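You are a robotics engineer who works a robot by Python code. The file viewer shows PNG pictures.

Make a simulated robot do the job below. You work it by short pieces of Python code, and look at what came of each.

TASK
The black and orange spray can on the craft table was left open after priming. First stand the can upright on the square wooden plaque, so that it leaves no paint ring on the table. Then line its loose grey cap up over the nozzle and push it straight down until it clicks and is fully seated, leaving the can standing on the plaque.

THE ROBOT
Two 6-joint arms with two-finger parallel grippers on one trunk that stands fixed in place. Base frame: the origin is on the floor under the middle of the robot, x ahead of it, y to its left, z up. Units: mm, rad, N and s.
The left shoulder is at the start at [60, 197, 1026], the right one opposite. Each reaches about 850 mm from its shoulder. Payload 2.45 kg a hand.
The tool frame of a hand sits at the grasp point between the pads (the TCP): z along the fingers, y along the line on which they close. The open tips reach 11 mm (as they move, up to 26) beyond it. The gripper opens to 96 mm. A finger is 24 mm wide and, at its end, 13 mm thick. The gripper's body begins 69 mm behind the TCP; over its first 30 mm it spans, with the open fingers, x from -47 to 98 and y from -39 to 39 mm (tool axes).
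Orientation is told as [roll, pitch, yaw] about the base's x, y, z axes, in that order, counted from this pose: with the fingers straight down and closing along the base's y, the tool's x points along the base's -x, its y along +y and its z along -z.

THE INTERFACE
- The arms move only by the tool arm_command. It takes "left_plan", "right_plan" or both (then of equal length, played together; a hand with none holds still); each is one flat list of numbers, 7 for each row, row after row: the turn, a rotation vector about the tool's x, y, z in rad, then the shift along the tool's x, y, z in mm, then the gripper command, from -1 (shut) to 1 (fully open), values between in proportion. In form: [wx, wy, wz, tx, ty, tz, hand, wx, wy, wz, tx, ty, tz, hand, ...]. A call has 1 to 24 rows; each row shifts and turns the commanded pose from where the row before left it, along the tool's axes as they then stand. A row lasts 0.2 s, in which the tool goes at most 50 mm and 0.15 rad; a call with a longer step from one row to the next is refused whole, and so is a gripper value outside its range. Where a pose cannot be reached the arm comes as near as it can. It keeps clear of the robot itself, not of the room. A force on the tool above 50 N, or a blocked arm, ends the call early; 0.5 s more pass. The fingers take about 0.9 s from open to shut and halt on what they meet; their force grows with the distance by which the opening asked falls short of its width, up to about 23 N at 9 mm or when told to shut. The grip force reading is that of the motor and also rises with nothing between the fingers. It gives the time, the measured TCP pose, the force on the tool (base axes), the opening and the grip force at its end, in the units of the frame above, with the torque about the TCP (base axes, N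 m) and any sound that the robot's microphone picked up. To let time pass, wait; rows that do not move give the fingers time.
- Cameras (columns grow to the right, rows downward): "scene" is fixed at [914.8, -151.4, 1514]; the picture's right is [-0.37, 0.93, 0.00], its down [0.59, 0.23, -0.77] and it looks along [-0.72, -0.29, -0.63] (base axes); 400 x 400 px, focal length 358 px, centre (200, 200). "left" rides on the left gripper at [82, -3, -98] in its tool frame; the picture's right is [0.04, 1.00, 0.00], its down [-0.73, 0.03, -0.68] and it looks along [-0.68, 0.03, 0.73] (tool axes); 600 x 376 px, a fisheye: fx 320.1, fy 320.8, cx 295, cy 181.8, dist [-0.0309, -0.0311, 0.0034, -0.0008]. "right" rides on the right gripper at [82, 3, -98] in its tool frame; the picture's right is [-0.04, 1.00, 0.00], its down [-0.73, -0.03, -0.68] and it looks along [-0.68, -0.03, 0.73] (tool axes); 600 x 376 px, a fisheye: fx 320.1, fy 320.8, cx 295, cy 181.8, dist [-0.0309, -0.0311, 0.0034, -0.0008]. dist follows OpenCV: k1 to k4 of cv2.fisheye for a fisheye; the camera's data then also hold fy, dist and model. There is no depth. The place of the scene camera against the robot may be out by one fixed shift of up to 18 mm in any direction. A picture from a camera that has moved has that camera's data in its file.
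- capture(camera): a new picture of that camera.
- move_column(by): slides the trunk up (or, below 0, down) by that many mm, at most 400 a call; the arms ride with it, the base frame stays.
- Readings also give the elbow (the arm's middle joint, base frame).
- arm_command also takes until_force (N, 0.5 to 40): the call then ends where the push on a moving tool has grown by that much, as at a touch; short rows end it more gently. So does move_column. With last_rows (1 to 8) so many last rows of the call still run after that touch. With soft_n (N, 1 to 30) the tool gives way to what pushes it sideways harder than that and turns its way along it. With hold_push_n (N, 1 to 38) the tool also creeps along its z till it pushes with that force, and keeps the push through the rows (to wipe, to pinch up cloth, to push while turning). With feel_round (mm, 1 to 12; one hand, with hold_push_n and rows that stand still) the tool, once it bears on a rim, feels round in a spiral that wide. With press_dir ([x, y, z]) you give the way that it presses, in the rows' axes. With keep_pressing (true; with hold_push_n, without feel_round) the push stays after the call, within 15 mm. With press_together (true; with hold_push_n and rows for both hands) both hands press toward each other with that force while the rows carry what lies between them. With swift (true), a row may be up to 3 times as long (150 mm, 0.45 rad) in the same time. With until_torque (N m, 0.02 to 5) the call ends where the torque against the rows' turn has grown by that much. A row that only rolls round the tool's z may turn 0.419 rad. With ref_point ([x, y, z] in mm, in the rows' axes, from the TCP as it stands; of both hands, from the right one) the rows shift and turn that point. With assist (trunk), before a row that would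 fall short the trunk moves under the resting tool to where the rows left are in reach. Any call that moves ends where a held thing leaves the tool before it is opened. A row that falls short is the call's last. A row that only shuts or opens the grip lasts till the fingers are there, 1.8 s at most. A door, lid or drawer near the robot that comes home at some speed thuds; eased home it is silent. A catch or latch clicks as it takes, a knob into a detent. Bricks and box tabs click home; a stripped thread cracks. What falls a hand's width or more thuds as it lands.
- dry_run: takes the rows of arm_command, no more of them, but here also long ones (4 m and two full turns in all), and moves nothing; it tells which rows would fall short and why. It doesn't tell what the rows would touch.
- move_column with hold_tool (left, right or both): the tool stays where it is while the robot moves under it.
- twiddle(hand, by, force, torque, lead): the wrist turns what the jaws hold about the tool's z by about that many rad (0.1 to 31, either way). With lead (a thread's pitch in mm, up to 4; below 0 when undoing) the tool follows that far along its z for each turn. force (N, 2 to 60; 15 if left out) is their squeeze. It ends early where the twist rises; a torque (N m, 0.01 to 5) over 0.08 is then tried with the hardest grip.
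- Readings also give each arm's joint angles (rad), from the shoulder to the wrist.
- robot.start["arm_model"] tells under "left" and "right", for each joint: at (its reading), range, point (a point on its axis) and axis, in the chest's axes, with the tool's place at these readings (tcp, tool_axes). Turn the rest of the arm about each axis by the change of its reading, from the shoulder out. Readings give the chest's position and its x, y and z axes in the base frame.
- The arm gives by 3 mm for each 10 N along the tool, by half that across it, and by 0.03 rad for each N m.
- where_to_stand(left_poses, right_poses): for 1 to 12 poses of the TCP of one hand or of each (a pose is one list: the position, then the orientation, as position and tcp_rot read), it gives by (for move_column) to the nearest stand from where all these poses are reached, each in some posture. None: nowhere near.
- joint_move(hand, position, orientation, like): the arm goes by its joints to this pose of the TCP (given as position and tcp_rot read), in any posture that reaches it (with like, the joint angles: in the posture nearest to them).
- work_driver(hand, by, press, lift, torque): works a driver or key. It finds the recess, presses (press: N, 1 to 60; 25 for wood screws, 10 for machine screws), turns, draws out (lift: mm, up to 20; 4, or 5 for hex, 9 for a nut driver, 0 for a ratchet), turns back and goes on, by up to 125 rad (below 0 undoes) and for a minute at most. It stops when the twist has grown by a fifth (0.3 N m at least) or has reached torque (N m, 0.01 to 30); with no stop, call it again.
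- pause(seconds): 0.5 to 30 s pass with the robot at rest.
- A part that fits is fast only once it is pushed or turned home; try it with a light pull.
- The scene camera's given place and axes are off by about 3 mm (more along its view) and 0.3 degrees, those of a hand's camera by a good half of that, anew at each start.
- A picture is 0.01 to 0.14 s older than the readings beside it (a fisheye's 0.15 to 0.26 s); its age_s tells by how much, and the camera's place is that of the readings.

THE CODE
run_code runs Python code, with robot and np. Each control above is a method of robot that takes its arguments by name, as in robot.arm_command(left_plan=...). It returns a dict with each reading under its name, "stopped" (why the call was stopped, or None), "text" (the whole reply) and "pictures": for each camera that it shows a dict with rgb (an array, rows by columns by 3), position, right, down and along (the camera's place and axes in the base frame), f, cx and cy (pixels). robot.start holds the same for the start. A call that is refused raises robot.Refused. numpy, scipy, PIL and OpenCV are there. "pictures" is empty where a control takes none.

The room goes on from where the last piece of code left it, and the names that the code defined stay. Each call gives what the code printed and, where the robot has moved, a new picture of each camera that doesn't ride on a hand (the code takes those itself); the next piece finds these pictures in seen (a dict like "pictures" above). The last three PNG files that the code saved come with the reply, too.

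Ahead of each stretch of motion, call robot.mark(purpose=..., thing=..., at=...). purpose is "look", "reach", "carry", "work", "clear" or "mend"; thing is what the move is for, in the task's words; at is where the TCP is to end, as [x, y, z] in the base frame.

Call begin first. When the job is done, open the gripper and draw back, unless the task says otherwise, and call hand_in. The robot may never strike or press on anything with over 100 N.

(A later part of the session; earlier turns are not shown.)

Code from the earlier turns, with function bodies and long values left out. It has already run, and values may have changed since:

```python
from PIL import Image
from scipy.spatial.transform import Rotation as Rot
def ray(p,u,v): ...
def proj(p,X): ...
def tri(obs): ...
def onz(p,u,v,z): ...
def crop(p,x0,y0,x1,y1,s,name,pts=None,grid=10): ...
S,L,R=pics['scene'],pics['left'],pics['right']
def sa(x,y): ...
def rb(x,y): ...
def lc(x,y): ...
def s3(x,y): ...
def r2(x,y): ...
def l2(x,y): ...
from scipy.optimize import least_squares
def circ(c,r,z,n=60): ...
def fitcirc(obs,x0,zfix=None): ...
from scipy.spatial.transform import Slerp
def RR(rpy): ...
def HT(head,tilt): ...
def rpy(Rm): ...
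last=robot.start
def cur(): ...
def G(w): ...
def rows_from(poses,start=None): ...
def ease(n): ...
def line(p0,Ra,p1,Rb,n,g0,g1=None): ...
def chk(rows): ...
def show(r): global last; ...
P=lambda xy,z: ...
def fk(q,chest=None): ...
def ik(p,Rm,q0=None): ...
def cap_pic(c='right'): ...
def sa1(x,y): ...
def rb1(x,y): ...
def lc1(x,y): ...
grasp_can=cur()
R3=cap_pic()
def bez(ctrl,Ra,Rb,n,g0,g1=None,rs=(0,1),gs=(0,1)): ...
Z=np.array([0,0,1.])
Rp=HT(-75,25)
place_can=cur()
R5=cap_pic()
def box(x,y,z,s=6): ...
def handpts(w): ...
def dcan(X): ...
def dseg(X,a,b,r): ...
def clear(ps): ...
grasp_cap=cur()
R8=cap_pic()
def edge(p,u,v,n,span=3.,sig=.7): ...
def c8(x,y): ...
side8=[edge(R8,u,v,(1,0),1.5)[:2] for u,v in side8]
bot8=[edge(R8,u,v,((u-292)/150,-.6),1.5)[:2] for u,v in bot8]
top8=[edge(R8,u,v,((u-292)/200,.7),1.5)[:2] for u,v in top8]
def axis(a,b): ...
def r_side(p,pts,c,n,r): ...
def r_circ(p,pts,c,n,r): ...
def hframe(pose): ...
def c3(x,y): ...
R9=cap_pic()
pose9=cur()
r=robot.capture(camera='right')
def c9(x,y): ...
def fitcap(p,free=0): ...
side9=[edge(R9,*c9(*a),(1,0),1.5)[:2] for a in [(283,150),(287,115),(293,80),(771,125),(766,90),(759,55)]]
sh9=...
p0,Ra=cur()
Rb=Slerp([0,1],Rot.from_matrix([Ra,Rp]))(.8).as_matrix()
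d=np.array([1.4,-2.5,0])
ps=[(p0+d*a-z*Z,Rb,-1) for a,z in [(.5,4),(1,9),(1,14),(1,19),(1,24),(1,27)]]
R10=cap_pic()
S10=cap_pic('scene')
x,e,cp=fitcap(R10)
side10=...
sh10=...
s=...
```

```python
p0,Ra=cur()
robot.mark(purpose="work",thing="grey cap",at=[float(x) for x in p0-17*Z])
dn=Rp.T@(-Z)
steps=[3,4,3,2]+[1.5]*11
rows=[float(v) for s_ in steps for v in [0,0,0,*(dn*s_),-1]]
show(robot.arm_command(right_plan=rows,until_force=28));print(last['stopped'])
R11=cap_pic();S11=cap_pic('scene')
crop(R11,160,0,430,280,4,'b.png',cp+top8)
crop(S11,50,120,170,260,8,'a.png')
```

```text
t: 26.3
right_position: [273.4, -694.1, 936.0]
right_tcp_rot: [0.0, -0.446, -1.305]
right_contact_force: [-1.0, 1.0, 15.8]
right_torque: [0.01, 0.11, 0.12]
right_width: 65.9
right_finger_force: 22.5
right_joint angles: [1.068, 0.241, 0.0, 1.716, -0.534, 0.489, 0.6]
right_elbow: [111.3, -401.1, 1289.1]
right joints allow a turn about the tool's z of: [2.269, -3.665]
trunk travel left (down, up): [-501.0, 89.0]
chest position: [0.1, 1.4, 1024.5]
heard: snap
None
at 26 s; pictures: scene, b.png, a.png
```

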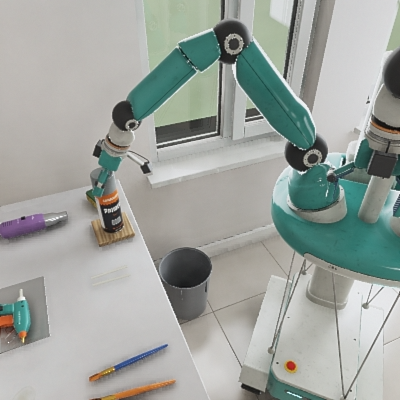

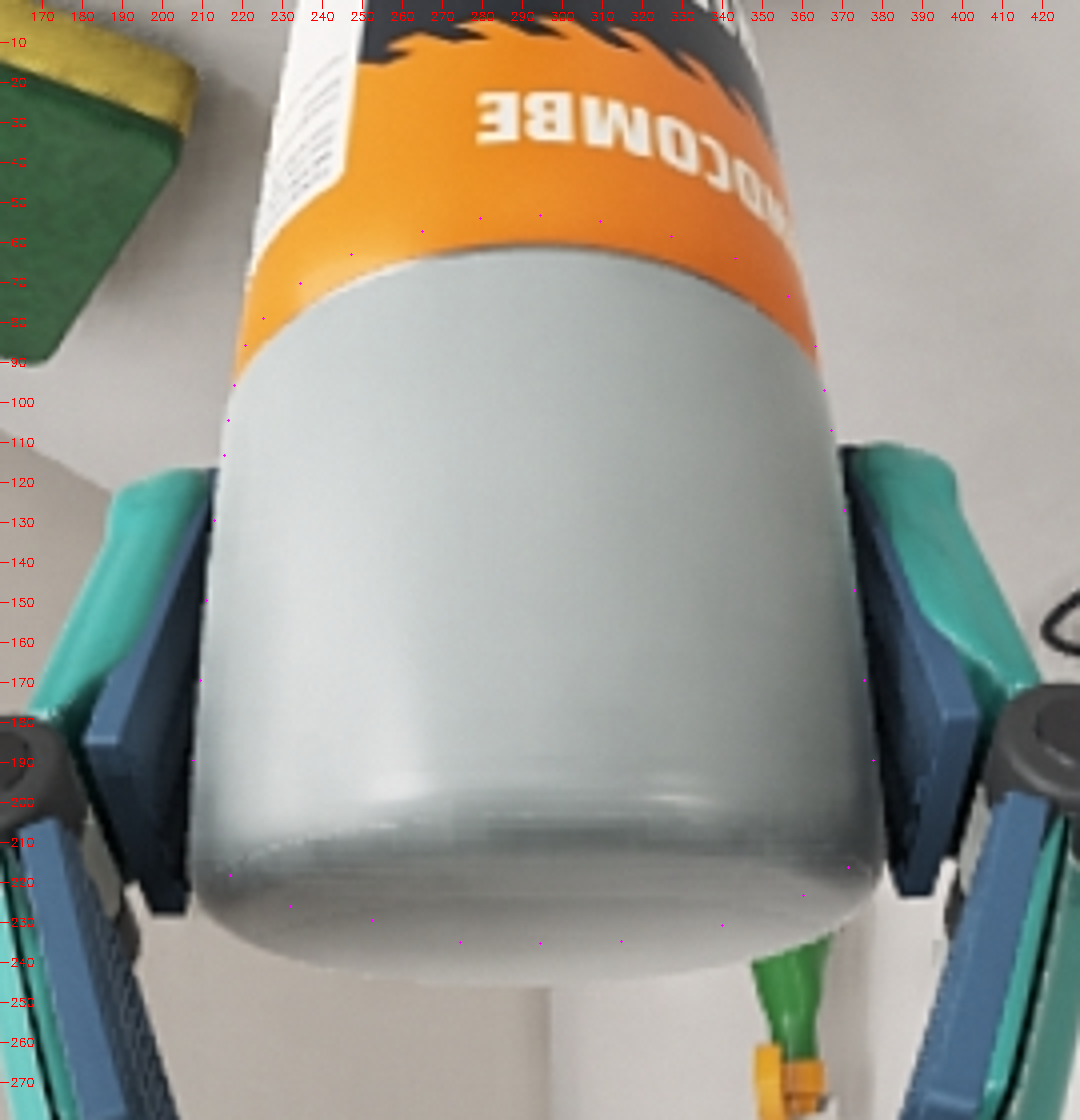

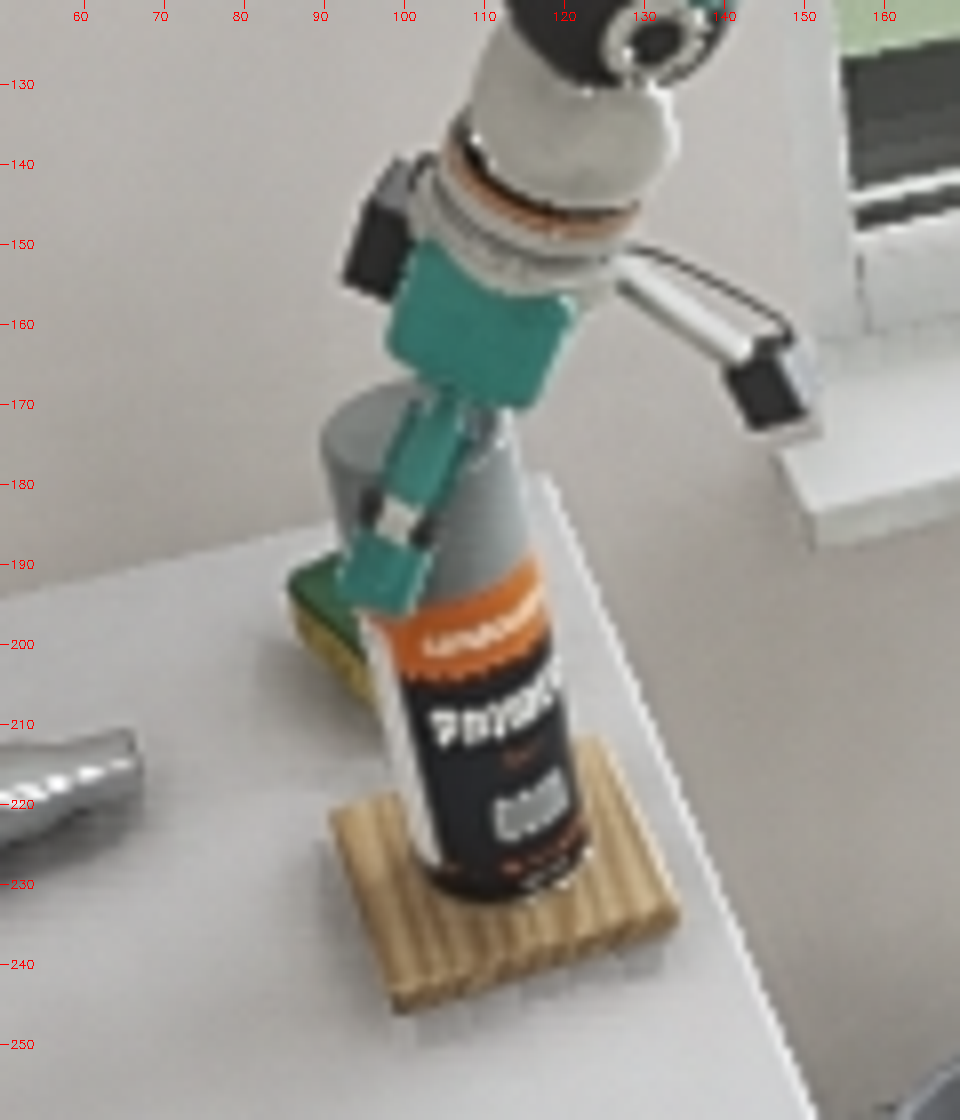

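```python
p0,Ra=cur()
robot.mark(purpose="work",thing="grey cap",at=[float(x) for x in p0+1*Z])
rows=[float(v) for s_ in [1.5,2,1.5] for v in [0,0,0,*(-dn*s_),-1]]
show(robot.arm_command(right_plan=rows));print(last['stopped'])
```

```text
t: 27.1
right_position: [273.2, -694.2, 936.1]
right_tcp_rot: [0.0, -0.444, -1.31]
right_contact_force: [-0.3, -0.4, 9.3]
right_torque: [-0.06, 0.02, 0.04]
right_width: 65.9
right_finger_force: 22.9
right_joint angles: [1.068, 0.239, 0.0, 1.714, -0.529, 0.492, 0.597]
right_elbow: [113.4, -398.5, 1289.8]
right joints allow a turn about the tool's z of: [2.443, -3.491]
trunk travel left (down, up): [-501.0, 89.0]
chest position: [0.5, 0.9, 1024.3]
None
at 27 s; pictures: scene
```

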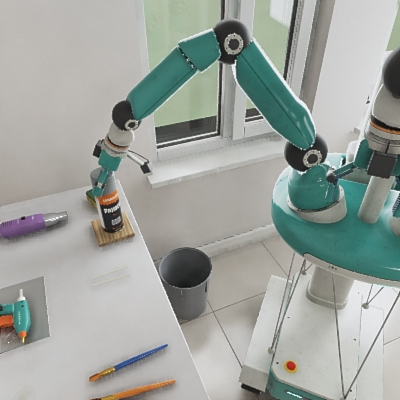

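```python
rows=[float(v) for s_ in [2,2,1.5,1,0,0,0] for v in [0,0,0,*(-dn*s_),-1]]
show(robot.arm_command(right_plan=rows));print(last['stopped'])
R12=cap_pic();S12=cap_pic('scene')
crop(R12,160,0,430,280,4,'b.png')
crop(S12,50,120,170,260,8,'a.png')
```

```text
t: 28.6
right_position: [272.7, -695.0, 938.0]
right_tcp_rot: [0.001, -0.433, -1.311]
right_contact_force: [-0.7, 0.2, -4.9]
right_mean force: [-0.35, 0.24, -3.81]
right_torque: [-0.01, -0.04, -0.03]
right_width: 65.9
right_finger_force: 22.4
right_joint angles: [1.068, 0.237, 0.0, 1.705, -0.513, 0.508, 0.585]
right_elbow: [113.4, -398.5, 1289.8]
right joints allow a turn about the tool's z of: [2.443, -3.491]
trunk travel left (down, up): [-501.0, 89.0]
chest position: [0.5, -0.2, 1023.8]
None
at 29 s; pictures: scene, b.png, a.png
```

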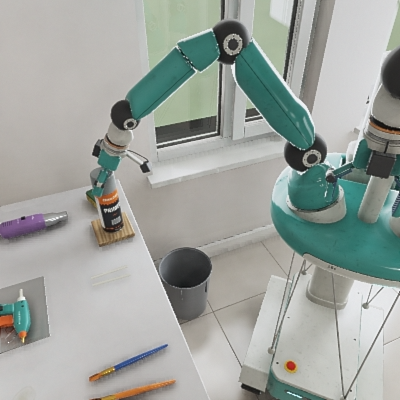

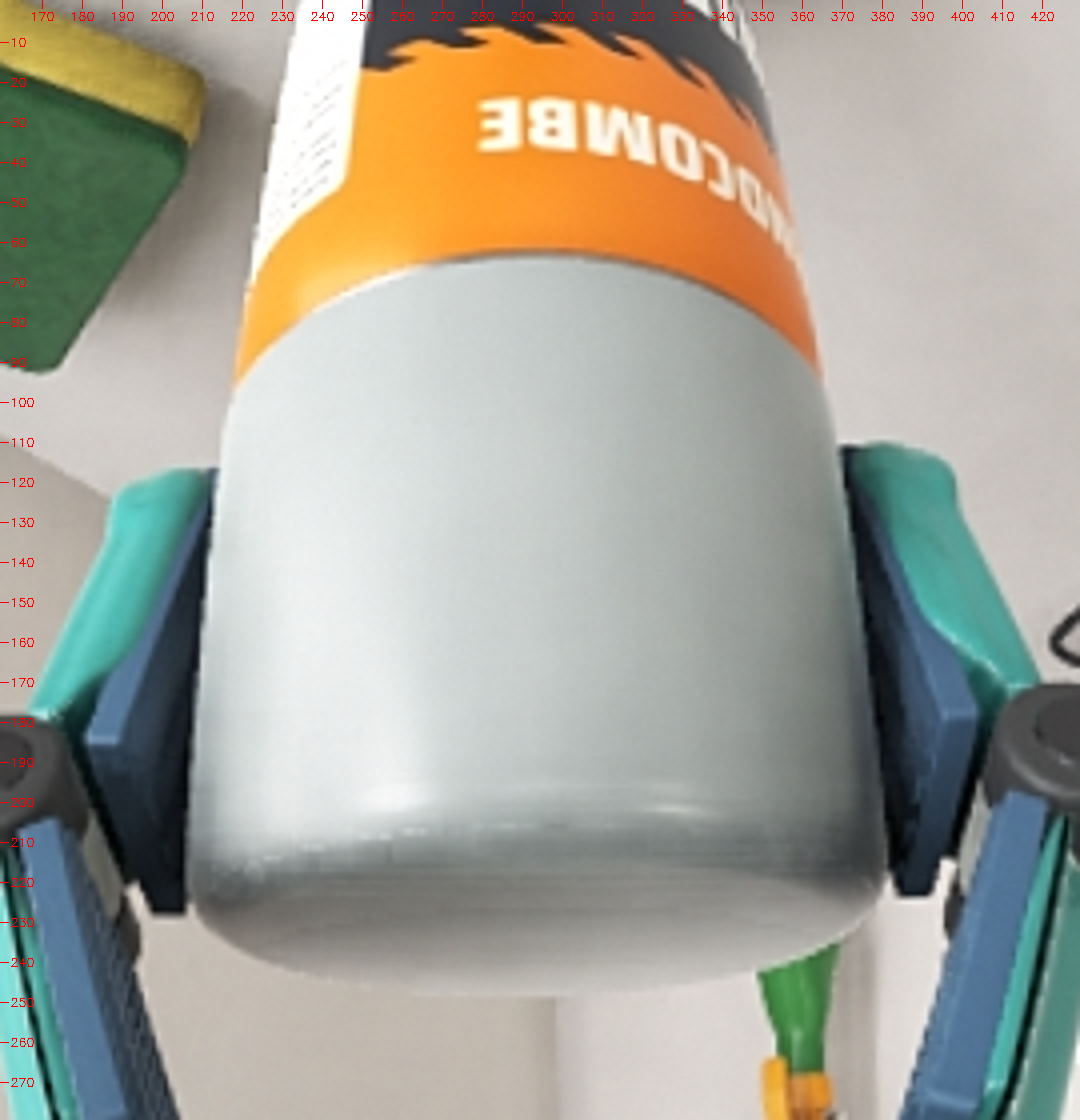

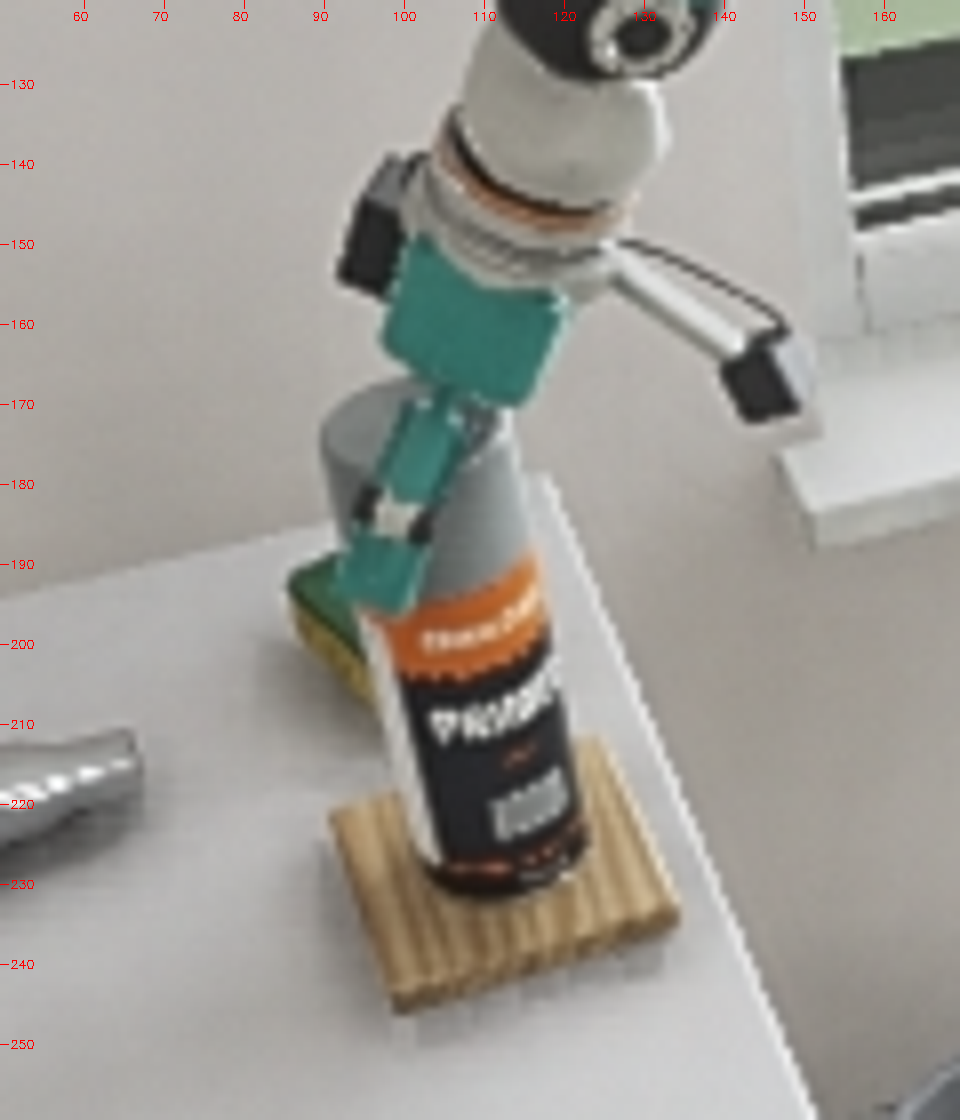

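```python
p0,Ra=cur()
rows=[float(v) for s_ in [1.5,1.2] for v in [0,0,0,*(dn*s_),-1]]
p1=p0-2.7*Z;end=p1-140*Rp[:,2]
robot.mark(purpose="clear",thing="capped spray can",at=[float(x) for x in end])
rows+=[0,0,0,0,0,0,-1]+[0,0,0,0,0,0,1]+rows_from(line(p1,Rp,end,Rp,7,1),start=(p1,Rp))
chk(rows)
show(robot.arm_command(right_plan=rows));print(last['stopped'])
R13=cap_pic();S13=cap_pic('scene')
crop(R13,0,0,600,376,2,'b.png',grid=0)
crop(S13,50,120,170,260,8,'a.png')
Image.fromarray(np.hstack([S['rgb'][150:400,0:220],S13['rgb'][150:400,0:220]])).resize((1320,750),Image.LANCZOS).save('c.png')
```

```text
rows 11 max turn 0.0 max shift 26.4
t: 31.7
right_position: [258.4, -637.5, 1062.3]
right_tcp_rot: [0.0, -0.439, -1.311]
right_contact_force: [0.1, 1.0, -0.1]
right_torque: [-0.02, 0.0, -0.01]
right_width: 95.3
right_finger_force: 0.0
right_joint angles: [0.958, -0.066, 0.0, 1.738, -0.45, 0.796, 0.536]
right_elbow: [67.1, -323.3, 1338.4]
right joints allow a turn about the tool's z of: [2.443, -3.491]
trunk travel left (down, up): [-501.0, 89.0]
chest position: [0.4, -0.0, 1023.8]
None
at 32 s; pictures: scene, b.png, a.png, c.png
```

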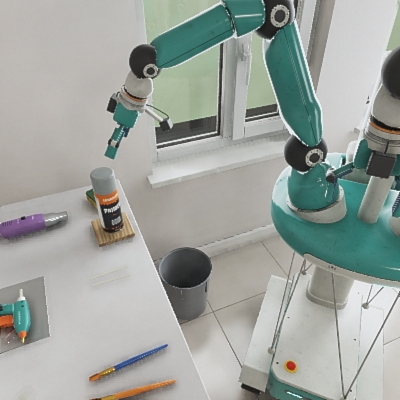

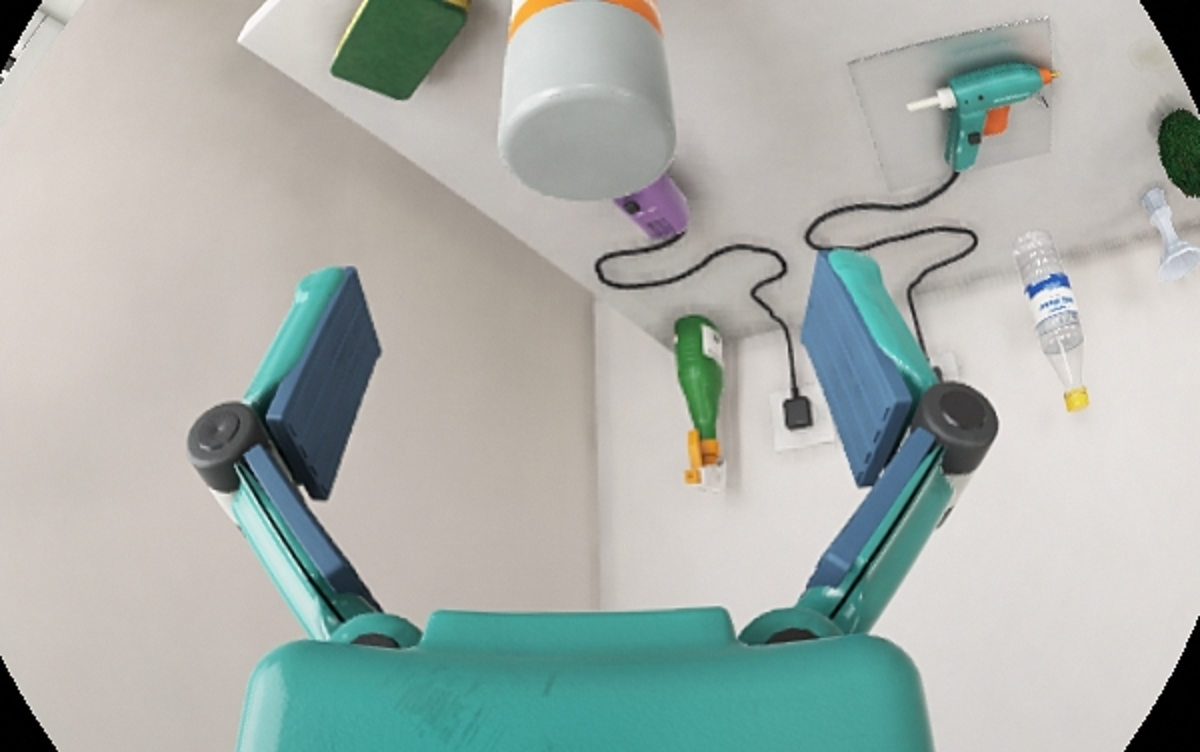

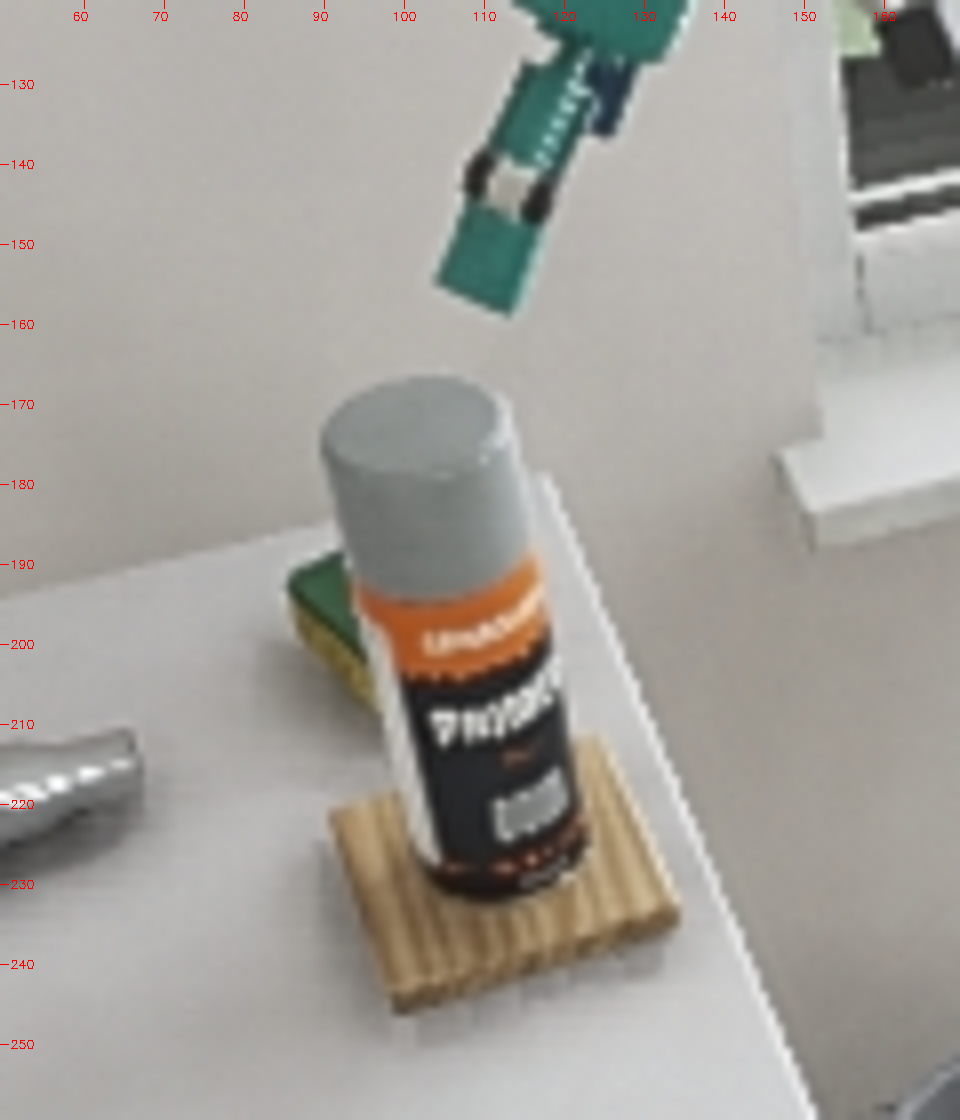

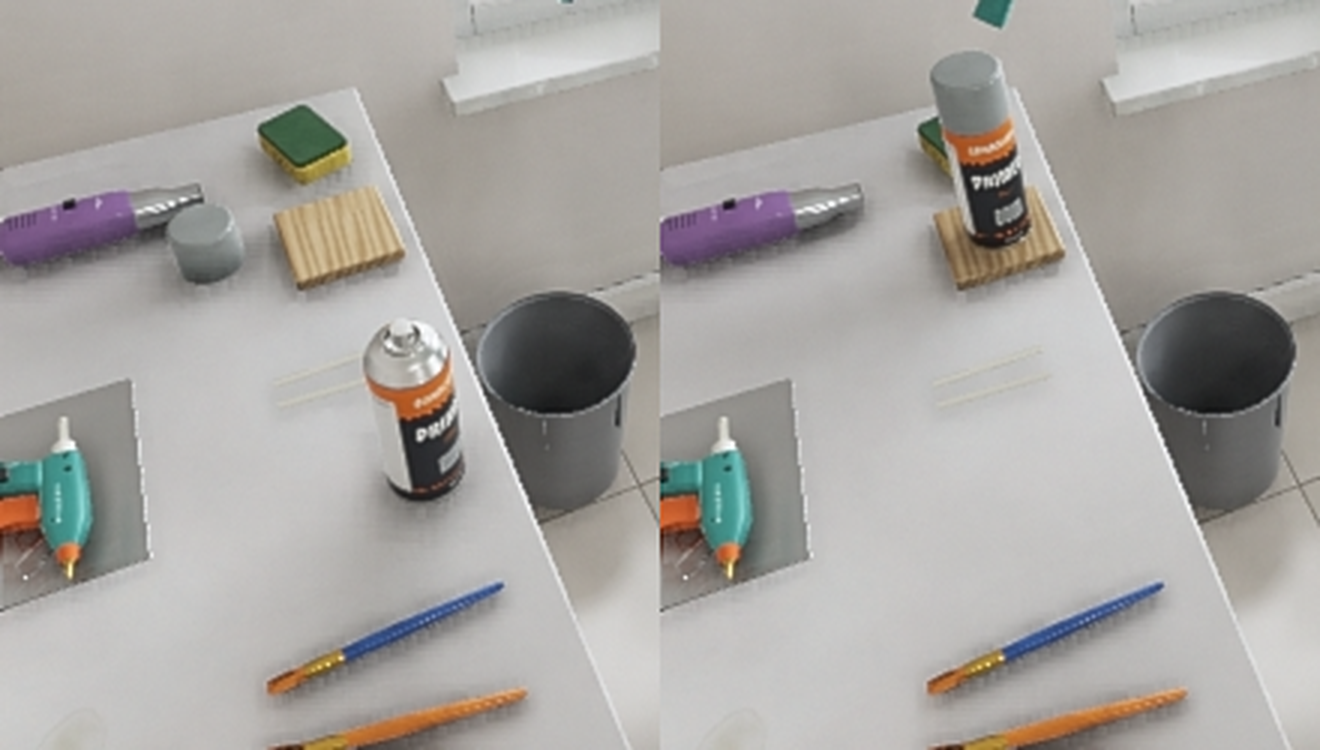

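Request:
hand_in()

```text
Handed in.
```

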